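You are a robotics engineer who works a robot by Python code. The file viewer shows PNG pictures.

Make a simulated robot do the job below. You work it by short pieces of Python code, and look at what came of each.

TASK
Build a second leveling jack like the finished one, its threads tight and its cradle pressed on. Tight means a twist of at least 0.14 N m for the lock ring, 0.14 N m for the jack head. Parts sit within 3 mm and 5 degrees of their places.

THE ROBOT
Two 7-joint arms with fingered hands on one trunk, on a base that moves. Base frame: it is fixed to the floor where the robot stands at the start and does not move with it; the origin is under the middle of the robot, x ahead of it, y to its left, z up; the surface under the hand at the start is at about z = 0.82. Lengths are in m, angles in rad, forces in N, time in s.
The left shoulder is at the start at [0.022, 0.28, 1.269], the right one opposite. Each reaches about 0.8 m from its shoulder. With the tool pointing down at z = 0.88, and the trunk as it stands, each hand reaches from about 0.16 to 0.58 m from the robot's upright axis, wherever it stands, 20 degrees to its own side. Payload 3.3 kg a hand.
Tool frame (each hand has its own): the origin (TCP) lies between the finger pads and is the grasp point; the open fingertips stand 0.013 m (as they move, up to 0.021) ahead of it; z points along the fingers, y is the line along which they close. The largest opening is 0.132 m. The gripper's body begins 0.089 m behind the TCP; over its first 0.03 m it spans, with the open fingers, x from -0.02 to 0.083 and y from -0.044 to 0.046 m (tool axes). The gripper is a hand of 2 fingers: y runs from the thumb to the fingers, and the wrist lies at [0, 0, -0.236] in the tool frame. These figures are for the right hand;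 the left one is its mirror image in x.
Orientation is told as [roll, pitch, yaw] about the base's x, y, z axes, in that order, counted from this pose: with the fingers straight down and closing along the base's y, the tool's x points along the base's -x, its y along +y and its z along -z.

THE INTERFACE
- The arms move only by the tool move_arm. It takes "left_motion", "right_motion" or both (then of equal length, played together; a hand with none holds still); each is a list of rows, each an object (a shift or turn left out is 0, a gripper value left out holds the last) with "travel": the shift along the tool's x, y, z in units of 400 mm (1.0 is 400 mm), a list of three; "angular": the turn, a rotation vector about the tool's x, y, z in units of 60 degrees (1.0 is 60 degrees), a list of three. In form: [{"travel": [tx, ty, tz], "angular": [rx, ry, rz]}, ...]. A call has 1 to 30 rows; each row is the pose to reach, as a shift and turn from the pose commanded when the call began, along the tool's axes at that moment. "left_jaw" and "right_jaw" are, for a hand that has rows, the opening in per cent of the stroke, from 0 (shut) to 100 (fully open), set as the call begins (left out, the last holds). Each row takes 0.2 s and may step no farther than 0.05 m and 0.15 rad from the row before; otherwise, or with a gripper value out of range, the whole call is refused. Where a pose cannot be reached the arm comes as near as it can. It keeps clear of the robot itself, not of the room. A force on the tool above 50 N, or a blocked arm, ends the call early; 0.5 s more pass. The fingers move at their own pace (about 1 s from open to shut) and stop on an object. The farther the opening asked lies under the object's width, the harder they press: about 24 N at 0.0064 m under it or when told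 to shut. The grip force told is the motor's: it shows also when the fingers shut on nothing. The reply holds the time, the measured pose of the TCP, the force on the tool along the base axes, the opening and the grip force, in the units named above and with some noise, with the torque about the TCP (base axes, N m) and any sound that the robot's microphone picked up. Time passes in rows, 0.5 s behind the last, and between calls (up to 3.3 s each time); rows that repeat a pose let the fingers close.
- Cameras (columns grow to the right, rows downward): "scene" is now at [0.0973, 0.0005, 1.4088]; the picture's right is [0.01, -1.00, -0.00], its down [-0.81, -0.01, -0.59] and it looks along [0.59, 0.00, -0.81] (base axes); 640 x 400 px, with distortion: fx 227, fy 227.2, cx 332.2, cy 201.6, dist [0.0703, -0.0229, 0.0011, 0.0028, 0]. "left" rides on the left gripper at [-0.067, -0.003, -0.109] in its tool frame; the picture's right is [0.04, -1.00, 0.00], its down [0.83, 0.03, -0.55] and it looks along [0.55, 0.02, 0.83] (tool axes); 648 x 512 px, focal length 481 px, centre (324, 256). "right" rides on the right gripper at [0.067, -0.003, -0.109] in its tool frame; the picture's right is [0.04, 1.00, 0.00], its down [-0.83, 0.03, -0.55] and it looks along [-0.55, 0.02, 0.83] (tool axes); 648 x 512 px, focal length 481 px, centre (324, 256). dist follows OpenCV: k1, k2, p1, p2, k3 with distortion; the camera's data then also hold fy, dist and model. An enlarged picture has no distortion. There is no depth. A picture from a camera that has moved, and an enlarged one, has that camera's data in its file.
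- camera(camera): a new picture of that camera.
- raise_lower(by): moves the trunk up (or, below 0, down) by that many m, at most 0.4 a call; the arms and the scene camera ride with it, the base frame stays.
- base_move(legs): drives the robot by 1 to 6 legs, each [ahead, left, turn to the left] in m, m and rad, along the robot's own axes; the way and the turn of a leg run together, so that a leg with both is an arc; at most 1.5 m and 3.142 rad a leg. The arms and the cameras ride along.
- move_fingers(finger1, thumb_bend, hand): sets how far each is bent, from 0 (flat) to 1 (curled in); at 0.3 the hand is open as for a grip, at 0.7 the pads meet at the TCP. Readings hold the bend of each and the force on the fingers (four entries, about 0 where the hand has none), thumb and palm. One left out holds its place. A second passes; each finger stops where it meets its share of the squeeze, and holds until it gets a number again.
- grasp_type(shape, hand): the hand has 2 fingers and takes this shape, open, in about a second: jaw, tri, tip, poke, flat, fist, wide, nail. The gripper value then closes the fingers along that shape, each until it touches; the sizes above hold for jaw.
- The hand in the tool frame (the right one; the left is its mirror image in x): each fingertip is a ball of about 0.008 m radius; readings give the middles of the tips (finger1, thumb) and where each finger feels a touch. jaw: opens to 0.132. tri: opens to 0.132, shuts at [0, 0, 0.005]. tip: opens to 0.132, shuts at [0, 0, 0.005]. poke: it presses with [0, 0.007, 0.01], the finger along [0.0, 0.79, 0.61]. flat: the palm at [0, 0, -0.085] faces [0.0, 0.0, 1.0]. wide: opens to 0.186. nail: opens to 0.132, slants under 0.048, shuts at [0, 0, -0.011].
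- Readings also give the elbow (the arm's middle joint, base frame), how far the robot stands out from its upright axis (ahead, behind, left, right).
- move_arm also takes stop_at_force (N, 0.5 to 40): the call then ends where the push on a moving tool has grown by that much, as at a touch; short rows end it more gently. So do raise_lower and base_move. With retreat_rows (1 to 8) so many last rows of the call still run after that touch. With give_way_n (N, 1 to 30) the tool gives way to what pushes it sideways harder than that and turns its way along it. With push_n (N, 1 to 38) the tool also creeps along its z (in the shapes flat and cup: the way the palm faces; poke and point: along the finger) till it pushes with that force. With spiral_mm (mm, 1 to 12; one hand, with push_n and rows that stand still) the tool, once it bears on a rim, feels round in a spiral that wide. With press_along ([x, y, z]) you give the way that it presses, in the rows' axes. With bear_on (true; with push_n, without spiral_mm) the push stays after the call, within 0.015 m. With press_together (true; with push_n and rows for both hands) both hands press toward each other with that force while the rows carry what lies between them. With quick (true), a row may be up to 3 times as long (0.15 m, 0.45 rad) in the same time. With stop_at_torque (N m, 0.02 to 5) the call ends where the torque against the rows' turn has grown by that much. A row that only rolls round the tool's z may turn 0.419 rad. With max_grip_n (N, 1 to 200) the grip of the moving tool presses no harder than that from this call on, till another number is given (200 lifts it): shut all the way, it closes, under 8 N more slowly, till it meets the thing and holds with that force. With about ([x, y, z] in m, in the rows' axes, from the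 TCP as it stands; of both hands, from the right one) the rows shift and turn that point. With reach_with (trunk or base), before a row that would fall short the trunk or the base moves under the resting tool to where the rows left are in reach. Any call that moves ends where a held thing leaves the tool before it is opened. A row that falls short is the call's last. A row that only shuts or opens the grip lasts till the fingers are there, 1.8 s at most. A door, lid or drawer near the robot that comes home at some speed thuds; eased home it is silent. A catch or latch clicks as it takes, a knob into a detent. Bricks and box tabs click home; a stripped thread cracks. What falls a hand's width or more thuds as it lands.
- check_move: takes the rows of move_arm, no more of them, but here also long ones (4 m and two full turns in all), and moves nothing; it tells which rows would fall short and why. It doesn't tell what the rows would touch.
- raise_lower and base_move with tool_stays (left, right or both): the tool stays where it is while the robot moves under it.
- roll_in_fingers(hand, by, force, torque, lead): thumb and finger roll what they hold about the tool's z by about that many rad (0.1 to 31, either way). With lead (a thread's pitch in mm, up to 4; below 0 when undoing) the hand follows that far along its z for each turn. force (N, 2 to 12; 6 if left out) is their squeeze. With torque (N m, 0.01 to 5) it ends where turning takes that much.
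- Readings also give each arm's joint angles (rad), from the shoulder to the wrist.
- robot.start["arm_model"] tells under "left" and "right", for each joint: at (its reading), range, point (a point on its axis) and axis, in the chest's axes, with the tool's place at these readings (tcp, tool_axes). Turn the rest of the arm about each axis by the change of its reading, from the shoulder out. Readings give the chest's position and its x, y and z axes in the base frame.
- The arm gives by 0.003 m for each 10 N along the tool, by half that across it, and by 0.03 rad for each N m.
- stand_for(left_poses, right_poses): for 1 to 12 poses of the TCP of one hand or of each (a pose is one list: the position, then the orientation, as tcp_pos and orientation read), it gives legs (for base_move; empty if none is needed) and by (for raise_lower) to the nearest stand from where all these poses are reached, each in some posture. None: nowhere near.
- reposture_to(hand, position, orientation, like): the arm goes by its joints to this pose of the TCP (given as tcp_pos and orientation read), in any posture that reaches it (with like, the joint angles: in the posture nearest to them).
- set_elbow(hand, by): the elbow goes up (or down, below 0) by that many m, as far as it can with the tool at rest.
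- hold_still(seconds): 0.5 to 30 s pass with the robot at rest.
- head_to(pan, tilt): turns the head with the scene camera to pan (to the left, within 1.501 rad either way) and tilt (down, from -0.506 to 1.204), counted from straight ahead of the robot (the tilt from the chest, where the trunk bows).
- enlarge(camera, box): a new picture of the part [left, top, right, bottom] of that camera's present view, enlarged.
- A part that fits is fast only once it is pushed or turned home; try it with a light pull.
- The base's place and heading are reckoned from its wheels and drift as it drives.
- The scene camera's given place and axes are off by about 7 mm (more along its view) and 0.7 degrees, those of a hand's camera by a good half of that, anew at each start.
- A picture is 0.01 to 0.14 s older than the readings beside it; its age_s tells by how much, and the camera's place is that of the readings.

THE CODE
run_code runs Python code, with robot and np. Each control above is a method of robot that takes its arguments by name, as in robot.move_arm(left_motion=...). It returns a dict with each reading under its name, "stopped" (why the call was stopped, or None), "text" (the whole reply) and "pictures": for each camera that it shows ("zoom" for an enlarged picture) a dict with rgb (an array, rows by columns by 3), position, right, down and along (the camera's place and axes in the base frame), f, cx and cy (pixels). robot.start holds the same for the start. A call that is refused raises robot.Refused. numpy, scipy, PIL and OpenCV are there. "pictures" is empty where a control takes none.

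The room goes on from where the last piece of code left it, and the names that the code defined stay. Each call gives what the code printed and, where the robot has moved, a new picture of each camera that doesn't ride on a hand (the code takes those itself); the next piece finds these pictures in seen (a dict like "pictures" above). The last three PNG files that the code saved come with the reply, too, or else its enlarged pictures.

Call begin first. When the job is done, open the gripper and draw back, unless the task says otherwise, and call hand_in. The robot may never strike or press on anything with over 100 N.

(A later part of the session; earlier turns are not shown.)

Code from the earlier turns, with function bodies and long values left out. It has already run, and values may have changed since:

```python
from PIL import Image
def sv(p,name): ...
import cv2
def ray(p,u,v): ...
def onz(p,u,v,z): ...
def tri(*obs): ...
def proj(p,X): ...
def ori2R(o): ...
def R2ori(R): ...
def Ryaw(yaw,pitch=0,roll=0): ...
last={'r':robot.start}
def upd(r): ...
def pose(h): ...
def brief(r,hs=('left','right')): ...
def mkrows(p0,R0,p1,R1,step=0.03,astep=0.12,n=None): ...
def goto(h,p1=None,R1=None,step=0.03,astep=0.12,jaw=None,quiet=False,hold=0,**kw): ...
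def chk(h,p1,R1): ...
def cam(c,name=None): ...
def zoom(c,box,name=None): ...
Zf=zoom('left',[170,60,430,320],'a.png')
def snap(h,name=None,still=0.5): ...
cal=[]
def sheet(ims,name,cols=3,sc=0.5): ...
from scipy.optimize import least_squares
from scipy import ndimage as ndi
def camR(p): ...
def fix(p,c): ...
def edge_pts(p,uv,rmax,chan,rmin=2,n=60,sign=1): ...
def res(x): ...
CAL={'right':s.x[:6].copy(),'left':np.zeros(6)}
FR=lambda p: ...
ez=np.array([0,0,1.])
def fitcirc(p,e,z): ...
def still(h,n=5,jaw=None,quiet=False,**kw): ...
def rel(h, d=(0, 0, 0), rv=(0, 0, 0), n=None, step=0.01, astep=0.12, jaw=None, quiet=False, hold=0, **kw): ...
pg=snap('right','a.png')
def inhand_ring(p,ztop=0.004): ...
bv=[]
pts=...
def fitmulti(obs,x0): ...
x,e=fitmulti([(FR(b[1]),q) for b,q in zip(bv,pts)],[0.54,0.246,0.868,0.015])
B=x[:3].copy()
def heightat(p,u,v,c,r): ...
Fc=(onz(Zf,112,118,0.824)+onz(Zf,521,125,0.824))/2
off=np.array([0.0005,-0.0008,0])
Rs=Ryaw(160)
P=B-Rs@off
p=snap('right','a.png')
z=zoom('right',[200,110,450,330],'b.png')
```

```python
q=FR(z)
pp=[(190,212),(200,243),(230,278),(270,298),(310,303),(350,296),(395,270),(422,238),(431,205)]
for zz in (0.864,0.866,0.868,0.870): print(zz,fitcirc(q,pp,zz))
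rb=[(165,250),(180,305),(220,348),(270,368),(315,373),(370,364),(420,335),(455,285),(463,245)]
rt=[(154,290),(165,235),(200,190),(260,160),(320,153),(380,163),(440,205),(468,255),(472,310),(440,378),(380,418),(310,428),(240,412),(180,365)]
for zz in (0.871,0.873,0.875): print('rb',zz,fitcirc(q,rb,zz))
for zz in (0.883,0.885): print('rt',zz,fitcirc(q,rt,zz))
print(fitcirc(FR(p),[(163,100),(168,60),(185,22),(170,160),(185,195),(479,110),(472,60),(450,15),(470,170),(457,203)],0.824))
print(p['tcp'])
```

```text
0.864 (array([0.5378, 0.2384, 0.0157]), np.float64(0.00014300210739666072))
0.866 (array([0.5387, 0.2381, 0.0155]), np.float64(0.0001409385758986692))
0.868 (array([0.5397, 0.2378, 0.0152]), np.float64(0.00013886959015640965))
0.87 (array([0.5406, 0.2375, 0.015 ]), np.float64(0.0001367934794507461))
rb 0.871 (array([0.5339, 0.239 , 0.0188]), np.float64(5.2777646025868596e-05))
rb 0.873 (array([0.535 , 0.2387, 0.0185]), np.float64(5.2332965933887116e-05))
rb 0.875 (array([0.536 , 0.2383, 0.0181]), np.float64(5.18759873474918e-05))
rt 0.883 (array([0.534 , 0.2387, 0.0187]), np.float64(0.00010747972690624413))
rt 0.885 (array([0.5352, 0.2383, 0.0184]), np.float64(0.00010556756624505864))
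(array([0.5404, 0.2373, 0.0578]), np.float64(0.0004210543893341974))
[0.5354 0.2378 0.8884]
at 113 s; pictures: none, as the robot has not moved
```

```python
B=np.array([0.5385,0.2382,0.866])
rel('right',(0.0025,-0.0002,-0.002),n=2,hold=2)
r=rel('right',(0,0,-0.02),step=0.001,stop_at_force=3)
r=upd(robot.hold_still(seconds=1)); print(r['right_mean force']); brief(r,('right',))
p=snap('right','a.png',still=0); print(inhand_ring(p))
zs=zoom('scene',[340,200,430,280],'c.png')
```

```text
t=113.9 stopped=None
 right p=[0.5385 0.2384 0.8864] o(deg)=[ -0.1  -0.3 159.9] F=[0.0, 0.6, -0.1] M=[0.01, 0.0, 0.02] w=0.0504 gf=12.4
t=116.0 stopped=stopped in row 8 (right hand): the force on the tool changed by as much as was asked; the commanded pose now lies on the row's line, as far along as the tool got
 right p=[0.5389 0.2387 0.8812] o(deg)=[ -0.1  -0.3 159.9] F=[-0.4, 0.2, 1.7] M=[-0.03, 0.02, -0.05] w=0.0503 gf=11.5
[-0.49, -0.28, 1.47]
t=117.0 stopped=None
 right p=[0.5395 0.2384 0.8818] o(deg)=[  0.   -0.3 159.9] F=[-1.1, 0.1, 1.4] M=[0.01, 0.05, 0.02] w=0.0503 gf=12.3
(array([-0.0023,  0.0006,  0.0183]), np.float64(7.01833791436051e-05))
at 117 s; pictures: scene, a.png, c.png
```

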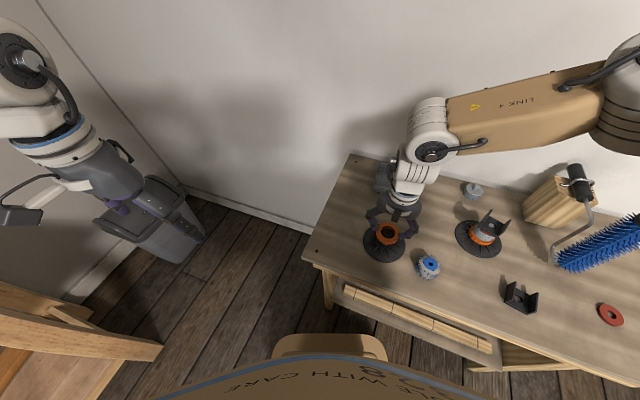

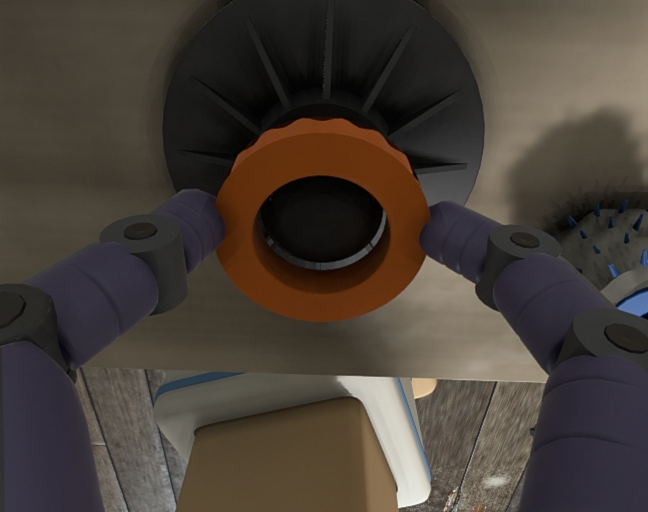

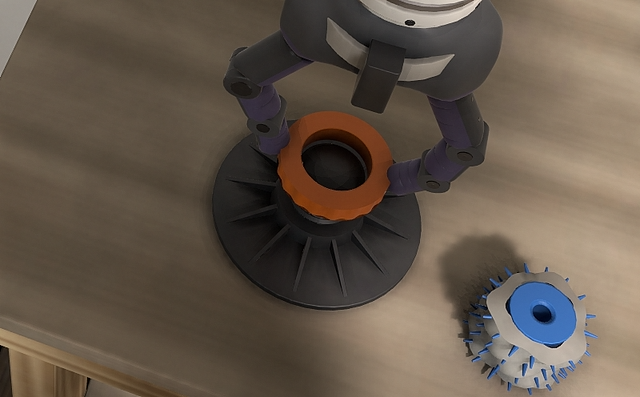

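```python
z=zoom('right',[235,150,410,300],'b.png')
z2=zoom('scene',[368,220,404,250],'c.png')
Image.fromarray(np.clip(z['rgb'].astype(float)*2.2,0,255).astype(np.uint8)).save('b.png')
```

```text
at 117 s; pictures: c.png, b.png
```

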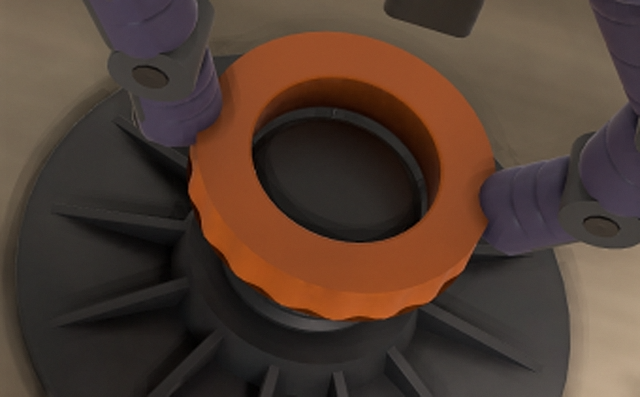

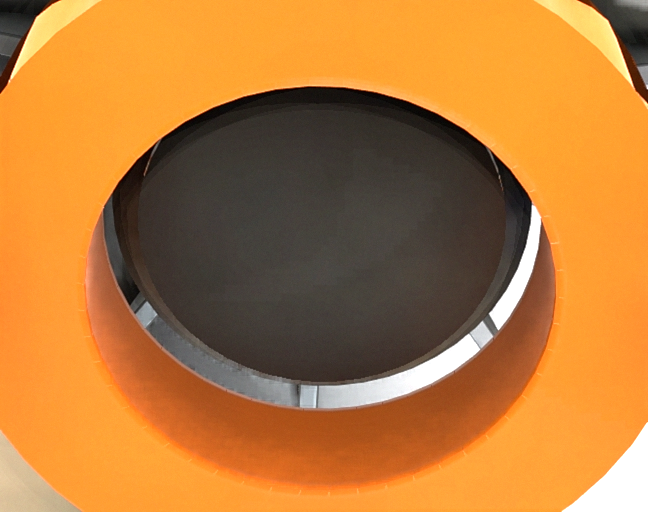

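```python
def twist(h,deg,astep=0.15,hold=0,quiet=False,**kw):
    a=np.radians(deg); n=int(np.ceil(abs(a)/astep))
    rows=[{'travel':[0,0,0],'angular':[0,0,a*i/n/np.radians(60)]} for i in range(1,n+1)]
    r=upd(robot.move_arm(**{h+'_motion':rows+[rows[-1]]*hold},**kw))
    if not quiet:
        brief(r,(h,))
        for l in r['text'].split('\n'):
            if any(w in l.lower() for w in('sound','click','crack','heard','thud','micro')): print('  !!',l)
    return r
still('right',4,push_n=4)
ims=[]
for i in range(2):
    r=twist('right',90,push_n=4,stop_at_torque=0.12)
    ims.append(zoom('scene',[350,205,420,275])['rgb'])
    if r['stopped']:break
sheet(ims,'a.png',2,1); p=snap('right','b.png',still=0)
print(r['text'])
```

```text
t=118.2 stopped=None
 right p=[0.5392 0.2374 0.8817] o(deg)=[ -0.1  -0.3 160. ] F=[-0.4, -0.5, 5.0] M=[-0.01, 0.0, 0.05] w=0.0503 gf=12.0
  tips [[0.0004, 0.0331, 0.0052], [-0.0005, -0.0327, 0.0054]] [12.2, 0.0, 0.0, 0.0, 11.4, 0.0]
t=120.9 stopped=None
 right p=[0.5394 0.238  0.8809] o(deg)=[ 0.2 -0.1 70. ] F=[-1.8, -0.5, 3.0] M=[0.02, -0.02, 0.02] w=0.0503 gf=11.5
t=123.5 stopped=None
 right p=[0.5394 0.2398 0.8786] o(deg)=[  0.1   0.3 -20. ] F=[-0.9, -0.4, 3.2] M=[0.0, -0.01, 0.03] w=0.0503 gf=12.2
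clock: 123.5
left_tcp_pos: [0.4408, 0.6613, 1.0801]
left_orientation: [0.006, -0.001, 2.793]
left_contact_force: [0.6, -0.4, 0.2]
left_moment: [-0.01, 0.02, 0.04]
left_gripper_width: 0.1318
left_gripper_force: 0.1
left_shape: jaw
left_bend: [0.3, 0.3]
left_finger forces: [0.1, 0.0, 0.0, 0.1, 0.0, 0.1]
left_fingertips: [[-0.0002, 0.0735, 0.0051], [0.0, -0.0753, 0.005]]
left_joint angles: [2.382, 0.71, -2.066, 2.29, -1.223, 0.482, 1.162]
left_elbow: [0.3375, 0.8425, 1.425]
right_tcp_pos: [0.5394, 0.2398, 0.8786]
right_orientation: [0.001, 0.005, -0.349]
right_contact_force: [-0.9, -0.4, 3.2]
right_moment: [0.0, -0.01, 0.03]
right_gripper_width: 0.0503
right_gripper_force: 12.2
right_shape: jaw
right_bend: [0.54, 0.55]
right_finger forces: [12.0, 0.0, 0.0, 0.0, 12.1, 0.0]
right_fingertips: [[0.0004, 0.0331, 0.0052], [-0.0005, -0.0327, 0.0054]]
right_touch: [[0.0002, 0.0291, 0.0058], [0.0006, -0.0271, 0.0041]]
right_joint angles: [1.396, 0.271, -1.604, 1.443, -1.463, -0.164, 1.52]
right_elbow: [0.4479, 0.0616, 1.2119]
right joints allow a turn about the tool's z of: [1.396, -4.887]
trunk travel left (down, up): [-0.547, 0.214]
robot x, y, heading: [0.1412, 0.392, 0.003]
stands out: [0.462, 0.306, 0.523, 0.39]
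chest position: [0.1476, 0.3918, 1.2646]
chest axes: [[0.9999, 0.0036, -0.0144], [-0.0037, 1.0, -0.0008], [0.0144, 0.0008, 0.9999]]
head pan, tilt: [0.0, 0.93]
at 123 s; pictures: scene, a.png, b.png
```

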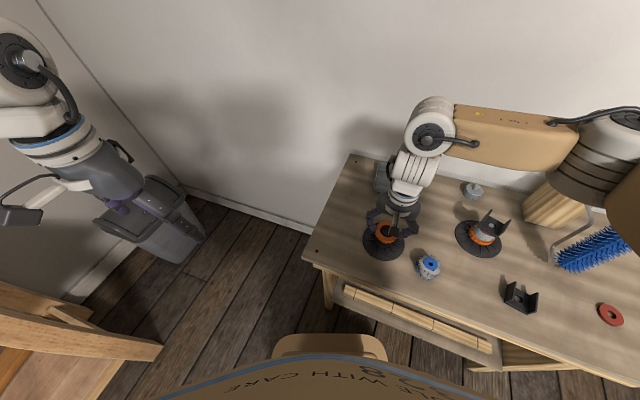

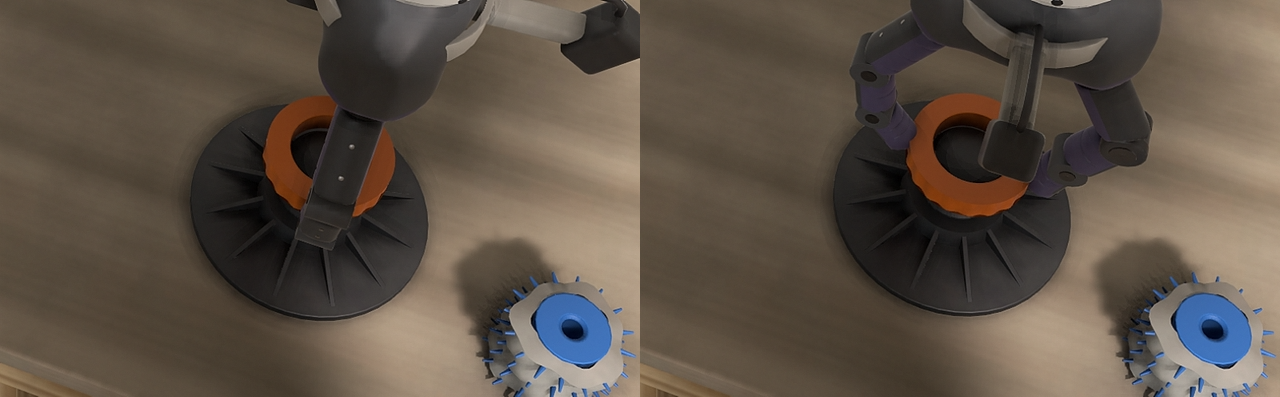

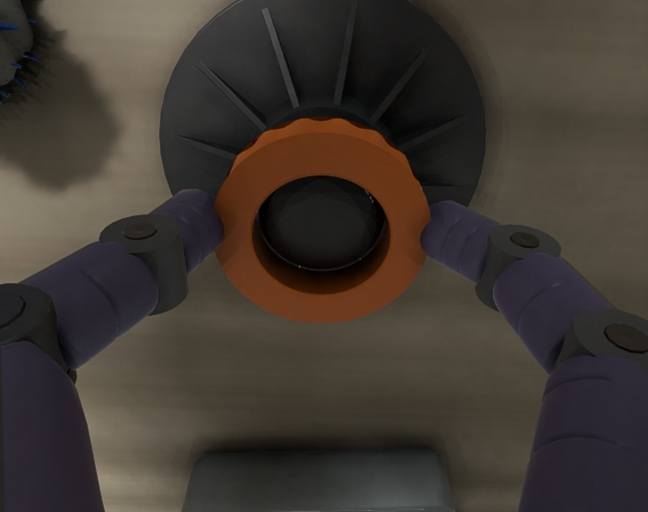

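```python
r=twist('right',60,push_n=4,stop_at_torque=0.12)
a1=zoom('scene',[350,205,420,275])['rgb']
still('right',6,jaw=56)
p=snap('right','b.png')
r=twist('right',-150,astep=0.3)
a2=zoom('scene',[350,205,420,275])['rgb']
sheet([a1,a2],'a.png',2,1)
p2=snap('right','c.png'); print(last['r']['right_joint angles'],last['r']['right_elbow'])
```

```text
t=125.3 stopped=None
 right p=[0.539  0.2394 0.8772] o(deg)=[ -0.1   0.4 -80. ] F=[-0.9, 0.8, 3.3] M=[-0.03, 0.03, 0.02] w=0.0504 gf=12.1
t=127.4 stopped=None
 right p=[0.5386 0.2388 0.8765] o(deg)=[ -0.1   0.4 -80.1] F=[0.2, -0.7, -0.1] M=[-0.02, 0.01, -0.04] w=0.0739 gf=0.0
  tips [[0.0001, 0.0458, 0.0053], [-0.0003, -0.0457, 0.0052]] [0.1, 0.0, 0.1, 0.0, 0.1, 0.0]
t=130.2 stopped=None
 right p=[0.5391 0.2387 0.877 ] o(deg)=[ 0.2  0.1 70.3] F=[0.3, -0.2, 0.5] M=[-0.02, 0.0, 0.04] w=0.0740 gf=0.1
[1.737, 0.178, -2.175, 1.583, -0.991, 0.143, 0.183] [0.4522, 0.0813, 1.2915]
at 131 s; pictures: scene, b.png, a.png, c.png
```

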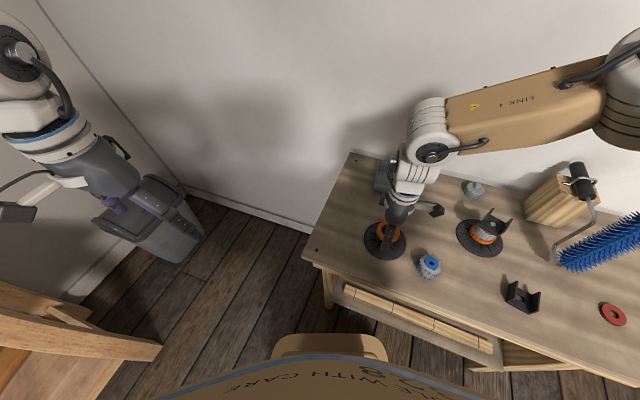

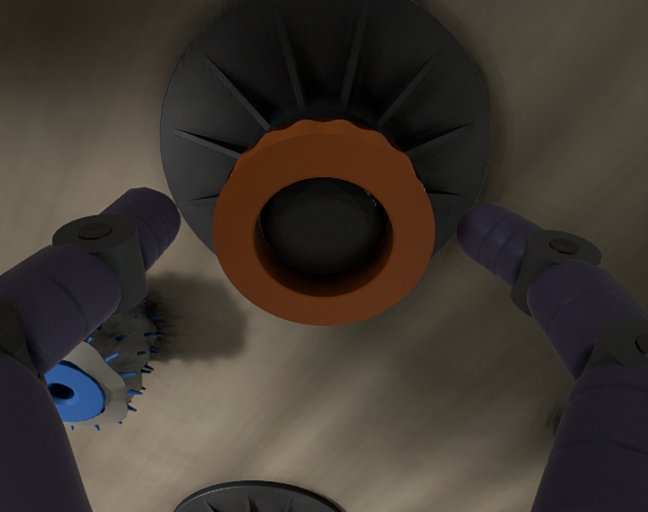

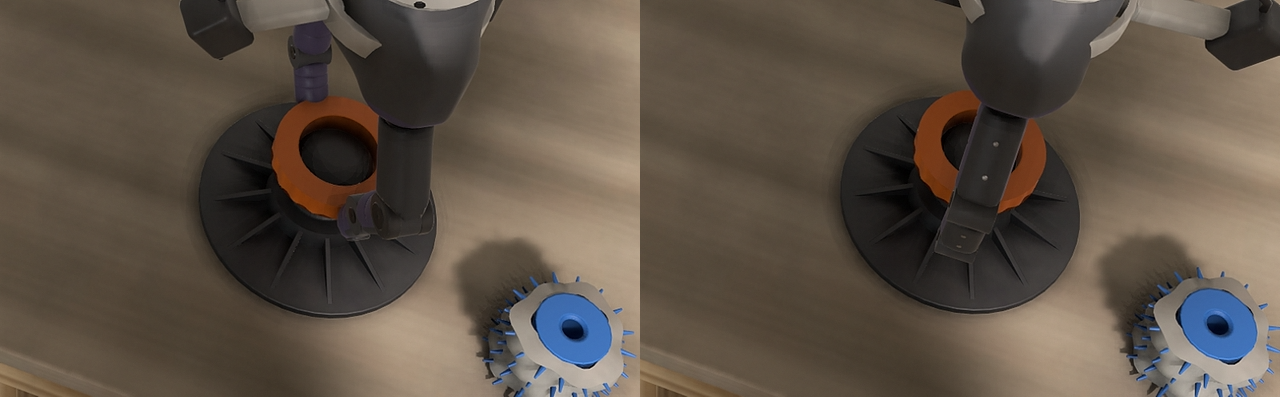

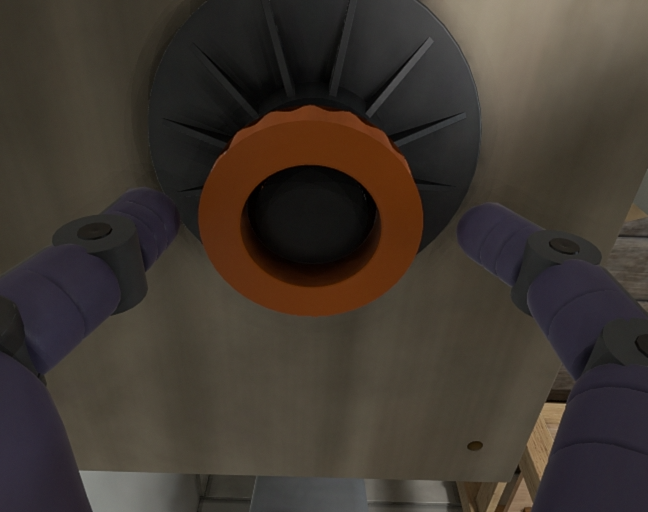

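```python
# fixed camera-in-tool model from the mean of the snapshots
def toolcam(ps,c):
    pos=np.mean([p['R'].T@(p['position']-p['tcp']) for p in ps],0)
    M=np.mean([p['R'].T@camR(p) for p in ps],0)
    return fix(dict(position=pos,right=M[:,0],down=M[:,1],along=M[:,2],f=ps[0]['f'],cx=324.,cy=256.),c)
TC=toolcam(cal+[b[0] for b in bv],CAL['right']); print(TC)
def circ(c,r,a): return np.stack([c[0]+r*np.cos(a),c[1]+r*np.sin(a),c[2]+0*a],1)
def snapedges(C,chan,c,r,a,sign,w):
    uv=proj(C,circ(c,r,a)); uv2=proj(C,circ(c,r+0.0005,a)); n=uv2-uv; n/=np.linalg.norm(n,axis=1)[:,None]
    s=np.arange(-w,w,0.1); out=[]
    for q,d in zip(uv,n):
        v=ndi.map_coordinates(chan,[q[1]+s*d[1],q[0]+s*d[0]],order=1,mode='nearest'); g=np.gradient(v)
        g=np.abs(g) if sign==0 else sign*g
        g=ndi.gaussian_filter1d(g,5); out.append(q+s[np.argmax(g)]*d)
    return np.array(out)
def fitcircles(C,chan,c0,specs,ws=(22,8,3),fixz=False):
    # specs: (radius, dz, angles, sign)
    chan=cv2.GaussianBlur(chan.astype(np.float32),(0,0),0.8); c=np.array(c0,float)
    for w in ws:
        E=[snapedges(C,chan,c+[0,0,dz],r,a,sg,w) for r,dz,a,sg in specs]
        D=[np.array([ray(C,u,v)[1] for u,v in e]) for e in E]; o=np.array(C['position'])
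        def res(x):
            z=c0[2] if fixz else x[2]
            return np.concatenate([np.linalg.norm((o+d*((z+sp[1]-o[2])/d[:,2])[:,None])[:,:2]-x[:2],axis=1)-sp[0] for d,sp in zip(D,specs)]+[[(x[2]-z)]])*1000
        s=least_squares(res,c,loss='cauchy',f_scale=0.3,x_scale=0.001); c=s.x
    return c,float(np.median(np.abs(s.fun))),np.vstack(E)
d2r=np.radians
def ringfit(p,c0=(0,0,0.005)):
    im=p['rgb'].astype(float); ch=(im[...,0]-im[...,2])/(im.sum(2)+20)
    return fitcircles(TC,ch,c0,[(0.029,0,d2r(np.linspace(115,245,30)),-1),(0.0182,0,d2r(np.linspace(-55,55,30)),1)])
def draw(p,e,name):
    v=p['rgb'].copy()
    for x,y in e: cv2.circle(v,(int(round(x)),int(round(y))),1,(0,255,0),-1)
    Image.fromarray(v).save(name)
for q in (pg,p,p2):
    c,m,e=ringfit(q); print(c,m)
draw(p2,e,'a.png')
```

```text
{'position': array([ 0.0655, -0.0025, -0.1055]), 'right': array([0.0563, 0.9984, 0.001 ]), 'down': array([-0.8331,  0.0475, -0.551 ]), 'along': array([-0.5502,  0.0302,  0.8345]), 'f': 480.6, 'cx': 324.0, 'cy': 256.0}
[-0.0011  0.0001  0.0041] 0.07001295634412319
[-0.0014  0.001   0.0024] 0.07576260779637578
[ 0.0013 -0.0026  0.0034] 0.025538762168788448
at 131 s; pictures: a.png
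```

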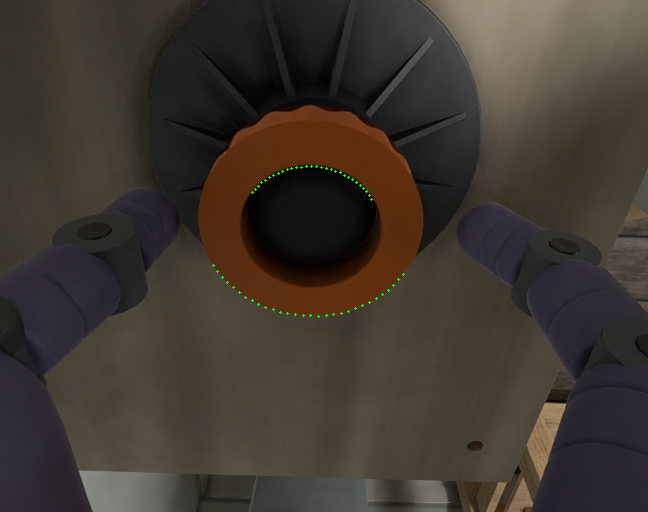

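```python
def yaw_of(h):
    return np.degrees(last['r'][h+'_orientation'][2])
def centre(fitf,target,c0=None,tol=0.0007,it=3):
    for i in range(it):
        p=snap('right'); c,m,e=fitf(p,target if c0 is None else c0); c0=None
        d=c-np.array(target)
        print('  seen',c,round(m,2),'world',p['tcp']+p['R']@c)
        if m>0.3 or np.linalg.norm(d)>0.012: draw(p,e,'bad.png'); raise RuntimeError('bad fit')
        if np.abs(d).max()<tol: break
        rel('right',p['R']@d,n=2,hold=1,quiet=True)
    return p,c
def ring_stroke(back,fwd):
    if back: twist('right',-back,astep=0.35,quiet=True)
    p,c=centre(ringfit,(0,0,0.001))
    r=still('right',5,jaw=0,max_grip_n=12,quiet=True); z0=r['right_tcp_pos'][2]
    r=twist('right',fwd,astep=0.2,push_n=3,stop_at_torque=0.1)
    print('  z',z0,'->',r['right_tcp_pos'][2])
    im=zoom('scene',[350,205,420,275])['rgb']
    still('right',5,jaw=57,quiet=True)
    return r,im
ims=[]
r,im=ring_stroke(120,270); ims.append(im)
if not r['stopped']:
    r,im=ring_stroke(270,270); ims.append(im)
sheet(ims,'a.png',2,1); p=snap('right','b.png'); print(ringfit(p)[:2])
```

```text
seen [0.0009 0.0015 0.0039] 0.04 world [0.5417 0.2374 0.8738]
  seen [-0.0001 -0.0007  0.0008] 0.04 world [0.5413 0.2379 0.872 ]
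t=141.5 stopped=None
 right p=[0.54   0.2366 0.8701] o(deg)=[ -0.2   0.1 -80.3] F=[0.0, -1.2, 2.6] M=[0.03, 0.01, 0.02] w=0.0511 gf=12.2
  z 0.8725 -> 0.8701
  seen [ 0.0013 -0.0001 -0.0006] 0.03 world [0.5426 0.2373 0.8705]
  seen [-0.0004  0.0002  0.0009] 0.03 world [0.5419 0.237  0.8697]
t=155.9 stopped=None
 right p=[0.541  0.2375 0.8668] o(deg)=[ -0.3   0.1 -80.3] F=[1.3, 0.1, 2.7] M=[0.0, -0.03, 0.01] w=0.0515 gf=11.8
  z 0.8703 -> 0.8668
(array([ 0.0002,  0.0009, -0.0019]), 0.11065629219685763)
at 158 s; pictures: scene, a.png, b.png
```

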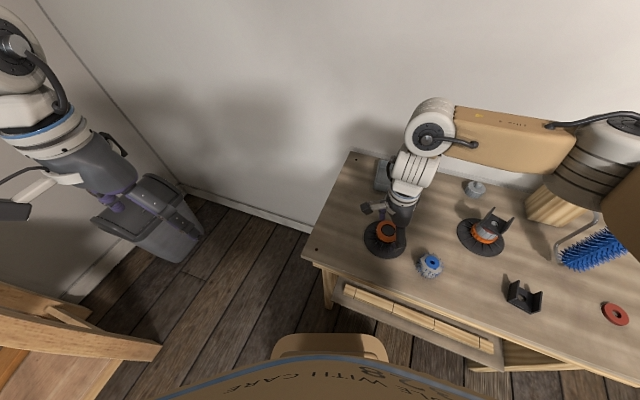

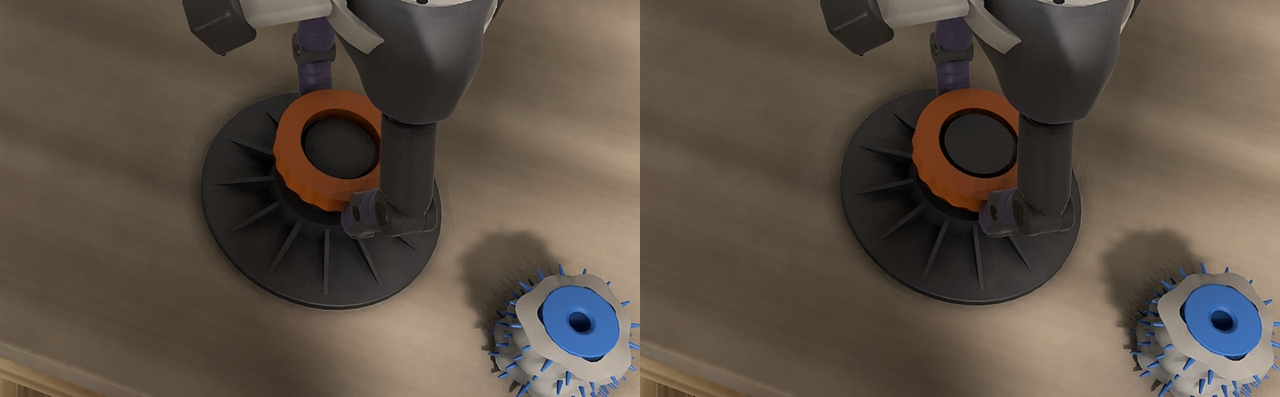

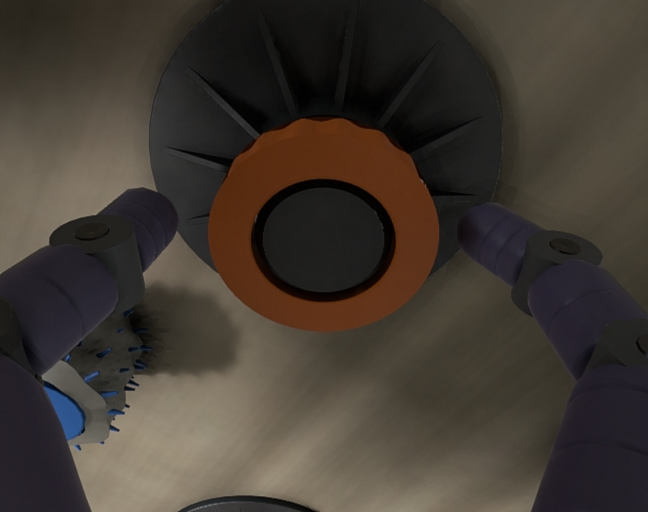

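```python
ims=[]
for i in range(4):
    r,im=ring_stroke(270,270); ims.append(im)
    if r['stopped']: break
sheet(ims,'a.png',2,0.75); p=snap('right','b.png'); print(ringfit(p,(0,0,0))[:2])
```

```text
seen [ 0.0009 -0.0003 -0.0006] 0.03 world [0.5417 0.2369 0.8667]
  seen [0.0004 0.0003 0.0005] 0.04 world [0.5425 0.2374 0.8652]
t=170.8 stopped=None
 right p=[0.5434 0.2374 0.8629] o(deg)=[  0.1  -0.1 -80.2] F=[-0.4, 0.5, 1.2] M=[0.0, 0.07, 0.06] w=0.0505 gf=11.9
  z 0.8656 -> 0.8629
  seen [ 0.0013 -0.0003  0.    ] 0.05 world [0.5434 0.2381 0.862 ]
  seen [ 0.0001 -0.0007  0.0007] 0.04 world [0.5446 0.2379 0.8626]
t=185.4 stopped=None
 right p=[0.5438 0.238  0.8595] o(deg)=[  0.2   0.1 -80.2] F=[0.4, 0.1, 1.7] M=[0.02, 0.05, 0.05] w=0.0501 gf=12.0
  z 0.8631 -> 0.8595
  seen [ 0.0004 -0.0007 -0.0008] 0.04 world [0.5439 0.2381 0.8597]
  seen [-0.      0.0001  0.0011] 0.04 world [0.5454 0.2388 0.8592]
t=200.2 stopped=None
 right p=[0.5433 0.2379 0.8553] o(deg)=[  0.3   0.  -80. ] F=[0.3, 0.1, 2.6] M=[-0.01, 0.02, 0.0] w=0.0508 gf=11.9
  z 0.8599 -> 0.8553
  seen [ 0.0008  0.0002 -0.0008] 0.06 world [0.5454 0.2377 0.8558]
  seen [ 0.0004 -0.0004  0.0011] 0.07 world [0.545  0.2389 0.8561]
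t=214.7 stopped=None
 right p=[0.546  0.2389 0.8523] o(deg)=[  0.1   0.1 -80.2] F=[-1.0, -0.1, 2.9] M=[-0.01, -0.01, 0.03] w=0.0498 gf=11.6
  z 0.857 -> 0.8523
(array([ 0.0013, -0.0002, -0.0014]), 0.08423938616370155)
at 217 s; pictures: scene, a.png, b.png
```

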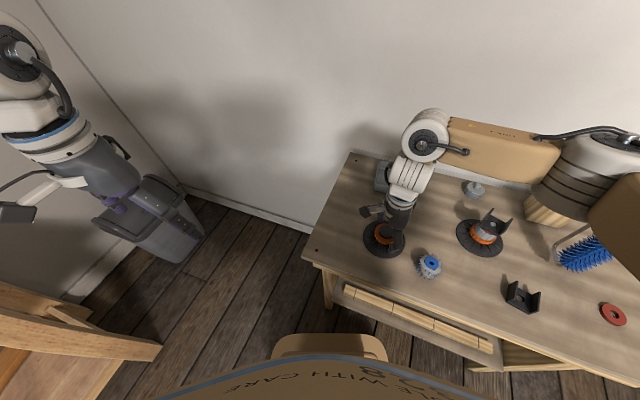

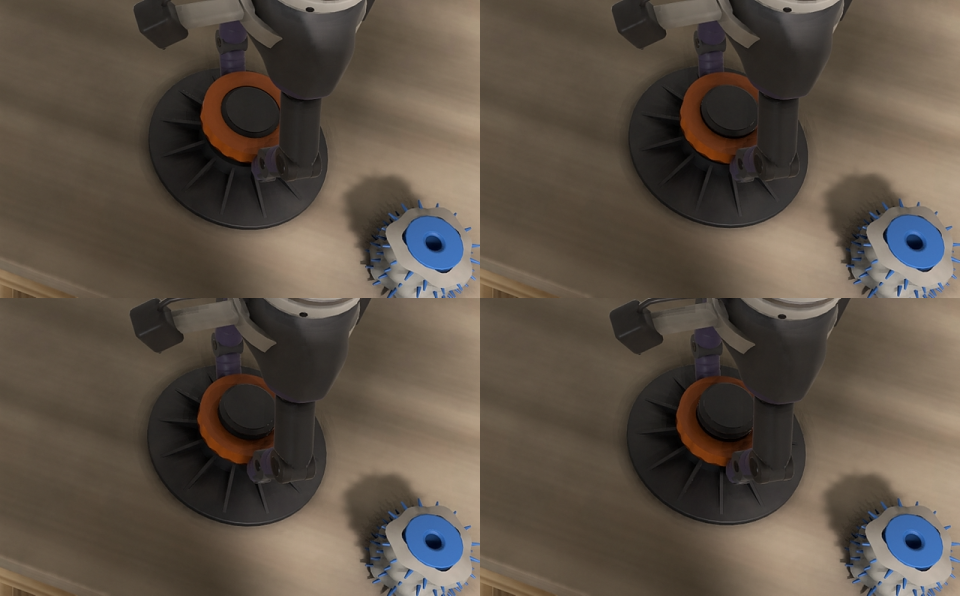

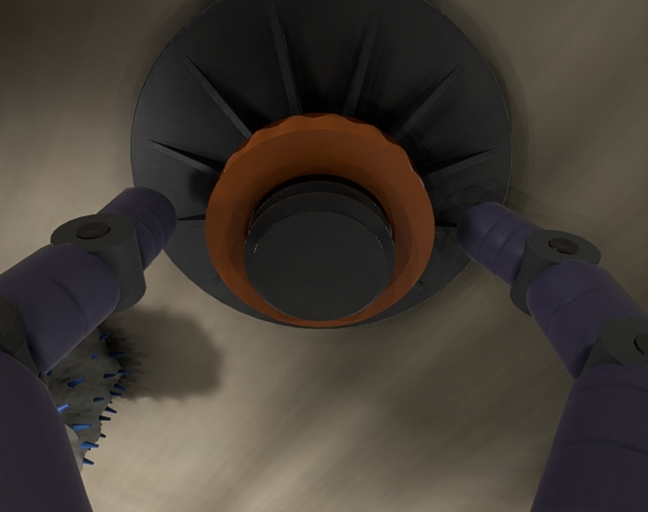

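```python
twist('right',-245,astep=0.35)
p,c=centre(ringfit,(0,0,0.001))
Bc=p['tcp']+p['R']@c; print(Bc)
az=d2r(120); ua=np.array([np.cos(az),np.sin(az),0])
RL=Ryaw(120,45)
def Ltarget(Bc): return np.array([Bc[0],Bc[1],0.824+0.008])+0.048*ua-RL@np.array([0,-0.0025,0.0045])
TL=Ltarget(Bc); print(TL)
chk('left',TL,RL)
goto('left',TL+0.09*ua+0.10*ez,RL,jaw=0,hold=6)
still('left',8)
goto('left',TL+0.02*ua+0.025*ez,RL,step=0.015,stop_at_force=5)
pl=snap('left','a.png'); zoom('scene',[320,180,440,280],'b.png'); pr=snap('right','c.png',still=0)
```

```text
t=220.3 stopped=None
 right p=[0.5459 0.2391 0.8522] o(deg)=[  0.1  -0.2 165.2] F=[0.8, -0.3, -0.7] M=[0.0, 0.0, 0.0] w=0.0758 gf=0.1
  seen [ 0.0009 -0.0008 -0.0007] 0.03 world [0.5463 0.2393 0.8533]
  seen [0.0002 0.0001 0.0011] 0.04 world [0.5464 0.2378 0.8523]
[0.5464 0.2378 0.8523]
[0.5186 0.2809 0.8352]
every row is in reach
left fingertips at the last pose, as now bent (base frame): [[0.456, 0.242, 0.83], [0.585, 0.317, 0.831]]
t=226.2 stopped=None
 left p=[0.4732 0.359  0.9354] o(deg)=[  0.1  45.  120. ] F=[0.7, 0.5, 0.8] M=[-0.02, 0.0, -0.01] w=0.0611 gf=0.0
t=228.3 stopped=None
 left p=[0.4732 0.359  0.9354] o(deg)=[  0.1  45.  120. ] F=[0.1, 0.1, 0.9] M=[-0.05, 0.02, -0.02] w=0.0239 gf=0.1
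  tips [[-0.0001, 0.004, 0.0063], [0.0004, -0.0385, 0.0053]] [0.0, 0.1, 0.0, 0.1, 0.1, 0.0]
t=233.5 stopped=None
 left p=[0.5082 0.2998 0.8577] o(deg)=[  0.1  45.  120. ] F=[-0.9, 0.4, -0.2] M=[0.01, -0.02, 0.01] w=0.0000 gf=23.8
at 234 s; pictures: scene, a.png, b.png, c.png
```

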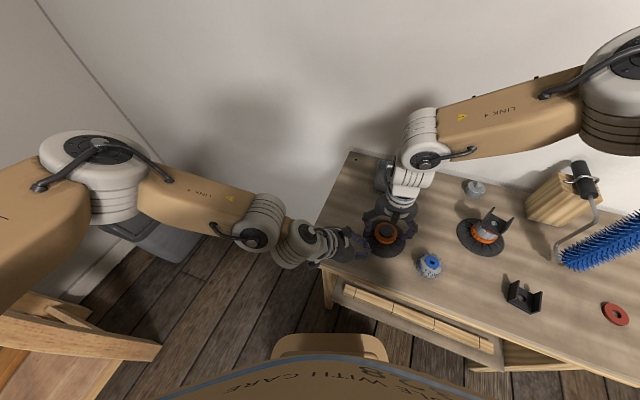

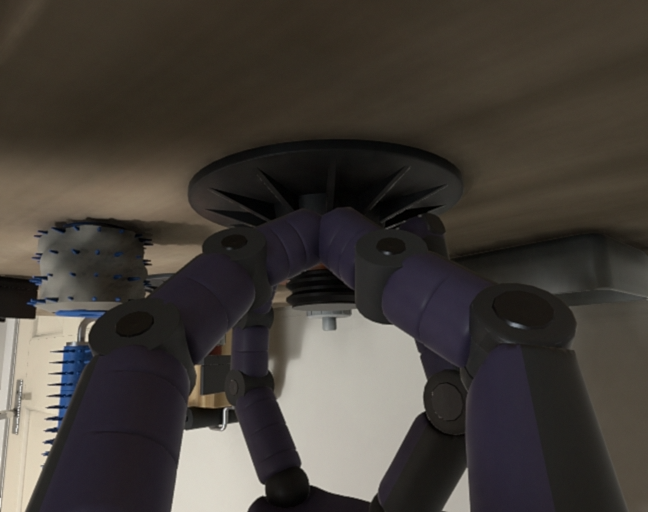

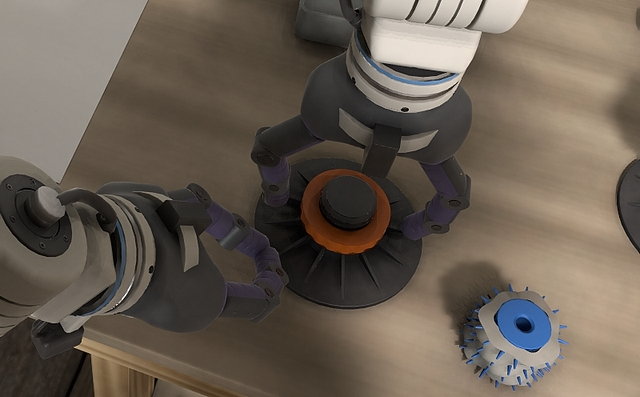

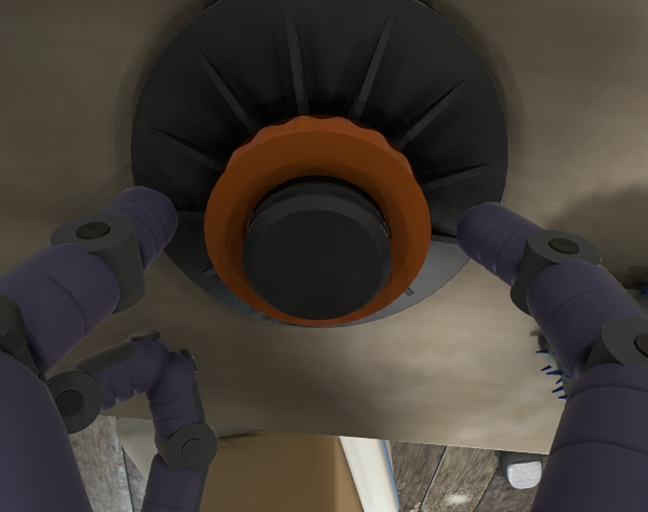

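```python
goto('left',TL+0.01*ez,RL,step=0.005,stop_at_force=4)
r=rel('left',(0,0,-0.016),step=0.0012,stop_at_force=3)
dnL=(pose('left')[1].T@(-ez)).tolist()
r=still('left',8,push_n=12,press_along=dnL,bear_on=True)
pl=snap('left','a.png'); zoom('scene',[340,200,420,270],'b.png'); pr=snap('right','c.png',still=0); brief(last['r'])
print(ringfit(pr,(0,0,0.001))[:2])
```

```text
t=235.8 stopped=None
 left p=[0.5194 0.28   0.8454] o(deg)=[ -0.4  44.7 119.8] F=[0.3, -1.0, 0.3] M=[0.03, -0.01, 0.01] w=0.0000 gf=24.0
t=237.5 stopped=stopped in row 6 (left hand): the force on the tool changed by as much as was asked; the commanded pose now lies on the row's line, as far along as the tool got
 left p=[0.5189 0.2812 0.843 ] o(deg)=[ -0.3  44.8 119.9] F=[0.5, -0.3, 1.1] M=[-0.01, -0.02, 0.02] w=0.0000 gf=24.1
t=239.3 stopped=None
 left p=[0.5171 0.2808 0.8422] o(deg)=[ -0.5  45.1 119.9] F=[-0.9, 2.4, 11.2] M=[0.0, -0.03, 0.0] w=0.0000 gf=24.0
  tips [[-0.0002, 0.0035, 0.0056], [-0.0003, -0.0069, 0.0038]] [0.1, 0.1, 0.1, 0.0, 0.0, 0.1]
t=239.8 stopped=None
 left p=[0.5171 0.2808 0.8422] o(deg)=[ -0.5  45.1 119.9] F=[-1.6, 2.8, 10.2] M=[-0.02, -0.02, 0.02] w=0.0000 gf=24.2
 right p=[0.5464 0.2384 0.853 ] o(deg)=[  0.1   0.  164.9] F=[0.3, -0.3, -0.6] M=[-0.02, -0.01, -0.01] w=0.0758 gf=0.1
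(array([ 0.0005, -0.0003,  0.001 ]), 0.05023946443108093)
at 240 s; pictures: scene, a.png, b.png, c.png
```

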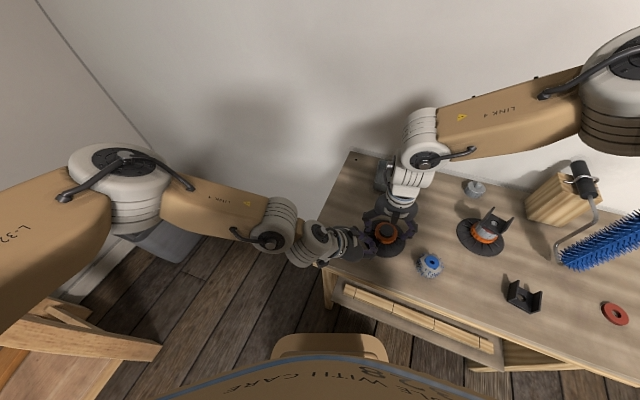

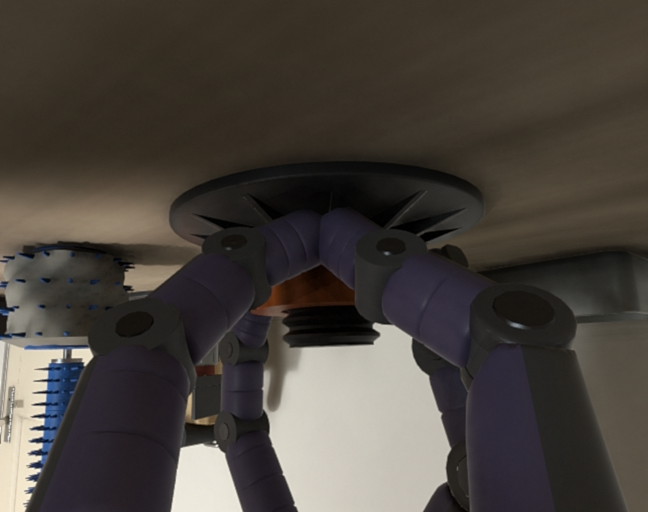

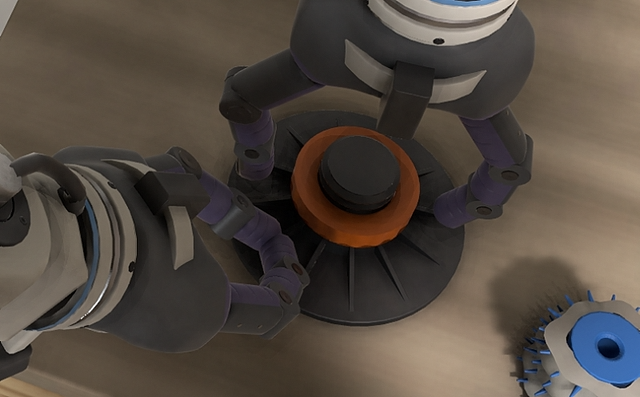

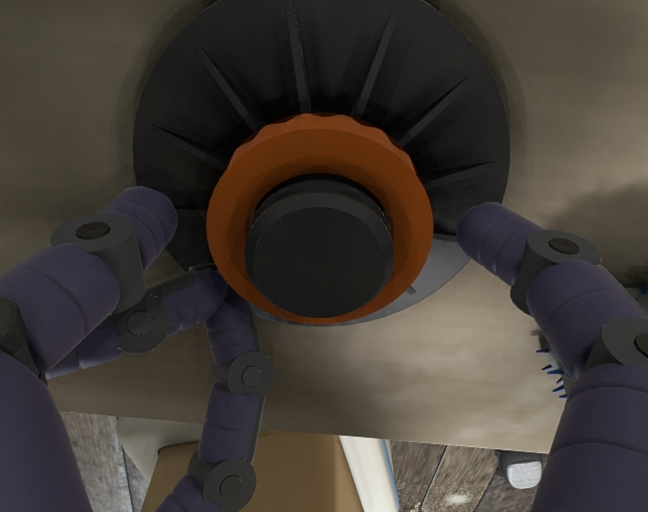

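```python
def meanM(h,n=6):
    Ms=[];Fs=[]
    for i in range(n):
        r=upd(robot.hold_still(seconds=0.5)); Ms.append(r[h+'_moment']); Fs.append(r[h+'_mean force'])
    return np.mean(Ms,0),np.mean(Fs,0)
print('free',meanM('right'))
still('right',5,jaw=0,max_grip_n=12)
print('gripped',meanM('right'))
r=twist('right',76,astep=0.045,push_n=2,stop_at_torque=0.1)
print('after',meanM('right')); brief(last['r'])
zoom('scene',[340,200,420,270],'b.png'); pr=snap('right','c.png',still=0); pl=snap('left','a.png',still=0)
```

```text
free (array([-0.02  , -0.0017,  0.    ]), array([-0.065 , -0.03  , -0.1267]))
t=245.0 stopped=None
 right p=[0.5464 0.2384 0.8528] o(deg)=[  0.1   0.  164.8] F=[-1.1, 0.4, -0.3] M=[0.0, -0.03, -0.04] w=0.0503 gf=11.8
  tips [[-0.0003, 0.0339, 0.0053], [0.0005, -0.0331, 0.0052]] [11.4, 0.0, 0.0, 0.0, 11.4, 0.0]
gripped (array([-0.0033,  0.0133, -0.0333]), array([0.005 , 0.0433, 0.005 ]))
t=254.6 stopped=None
 right p=[0.5476 0.2373 0.8511] o(deg)=[-0.1  0.1 88.9] F=[0.2, -0.9, 2.3] M=[-0.01, -0.03, 0.02] w=0.0503 gf=11.4
after (array([ 0.0033, -0.    ,  0.025 ]), array([ 0.2267, -0.2183,  1.3133]))
t=257.6 stopped=None
 left p=[0.5171 0.2807 0.8422] o(deg)=[ -0.3  45.1 119.9] F=[-0.8, 2.7, 10.9] M=[-0.01, -0.04, 0.0] w=0.0000 gf=24.0
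 right p=[0.5476 0.2372 0.8511] o(deg)=[-0.1 -0.1 88.8] F=[0.4, -0.5, 1.5] M=[-0.01, 0.02, 0.03] w=0.0503 gf=12.4
at 258 s; pictures: scene, b.png, c.png, a.png
```

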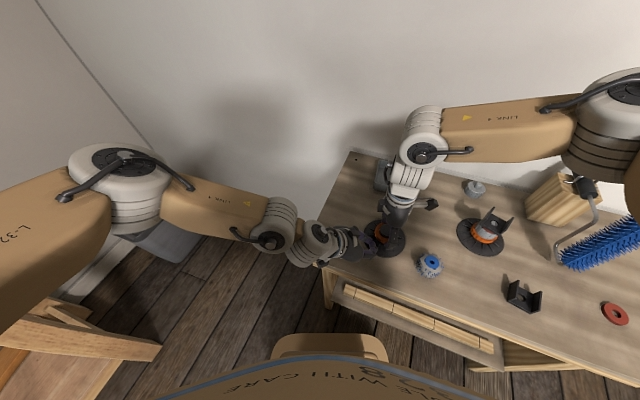

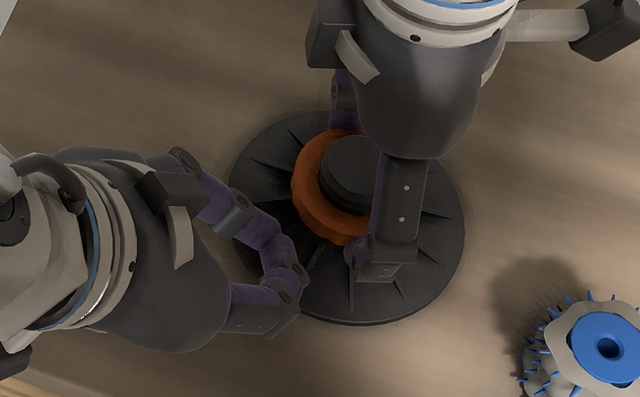

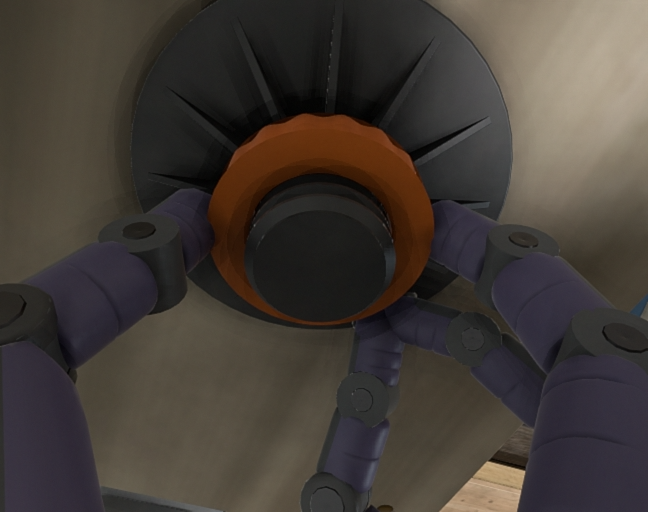

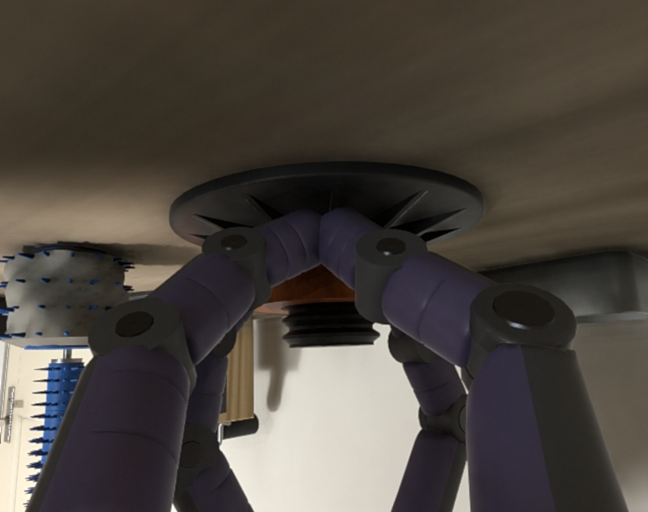

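```python
def short_stroke(fitf,target,openj,y0=165,deg=76,thr=0.1,grip=12):
    still('right',4,jaw=openj,quiet=True)
    twist('right',yaw_of('right')-y0,astep=0.25,quiet=True)
    p,c=centre(fitf,target)
    still('right',5,jaw=0,max_grip_n=grip,quiet=True)
    r=twist('right',deg,astep=0.045,push_n=2,stop_at_torque=thr)
    print('  left F',r['left_contact_force'])
    return r
for i in range(4):
    r=short_stroke(ringfit,(0,0,0.001),56)
    if r['stopped']: break
print('after',meanM('right')); brief(last['r'])
zoom('scene',[340,200,420,270],'b.png'); pr=snap('right','c.png',still=0); pl=snap('left','a.png',still=0)
```

```text
seen [ 0.0006  0.0001 -0.0005] 0.05 world [0.5471 0.2388 0.8527]
  seen [0.0004 0.0001 0.0016] 0.07 world [0.5473 0.2386 0.8512]
t=271.6 stopped=None
 right p=[0.5473 0.2355 0.8516] o(deg)=[ 0.3 -0.2 89.5] F=[-0.3, 0.4, 0.9] M=[0.01, -0.04, 0.03] w=0.0509 gf=11.8
  left F [-0.5, 1.1, 13.1]
  seen [ 0.0003 -0.0007  0.0005] 0.08 world [0.5465 0.2381 0.8494]
t=284.4 stopped=None
 right p=[0.5473 0.2366 0.8495] o(deg)=[ 0.2  0.2 88.9] F=[-0.3, -2.9, 0.4] M=[-0.02, -0.01, 0.0] w=0.0511 gf=12.1
  left F [-0.4, 1.8, 12.6]
  seen [ 0.001   0.0009 -0.0017] 0.12 world [0.5473 0.2381 0.849 ]
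  seen [ 0.0004 -0.0001  0.0014] 0.14 world [0.5465 0.238  0.8491]
t=296.1 stopped=stopped in row 18 (right hand): the torque grew by the amount asked; the commanded pose is now the measured one
 right p=[0.5487 0.2379 0.8491] o(deg)=[  0.2   0.1 123.4] F=[0.0, -1.0, 2.0] M=[0.03, -0.04, 0.02] w=0.0516 gf=12.3
  left F [-0.9, 2.5, 11.1]
after (array([ 0.005 , -0.0267,  0.0017]), array([-0.1267, -0.7233,  1.065 ]))
t=299.2 stopped=None
 left p=[0.5191 0.2818 0.8406] o(deg)=[ -0.5  45.1 119.9] F=[-2.0, 2.5, 11.2] M=[-0.01, -0.05, 0.01] w=0.0000 gf=24.1
 right p=[0.5487 0.2379 0.8491] o(deg)=[  0.2   0.1 123.4] F=[0.3, -1.1, 1.7] M=[0.01, 0.0, -0.01] w=0.0517 gf=11.9
at 299 s; pictures: scene, b.png, c.png, a.png
```

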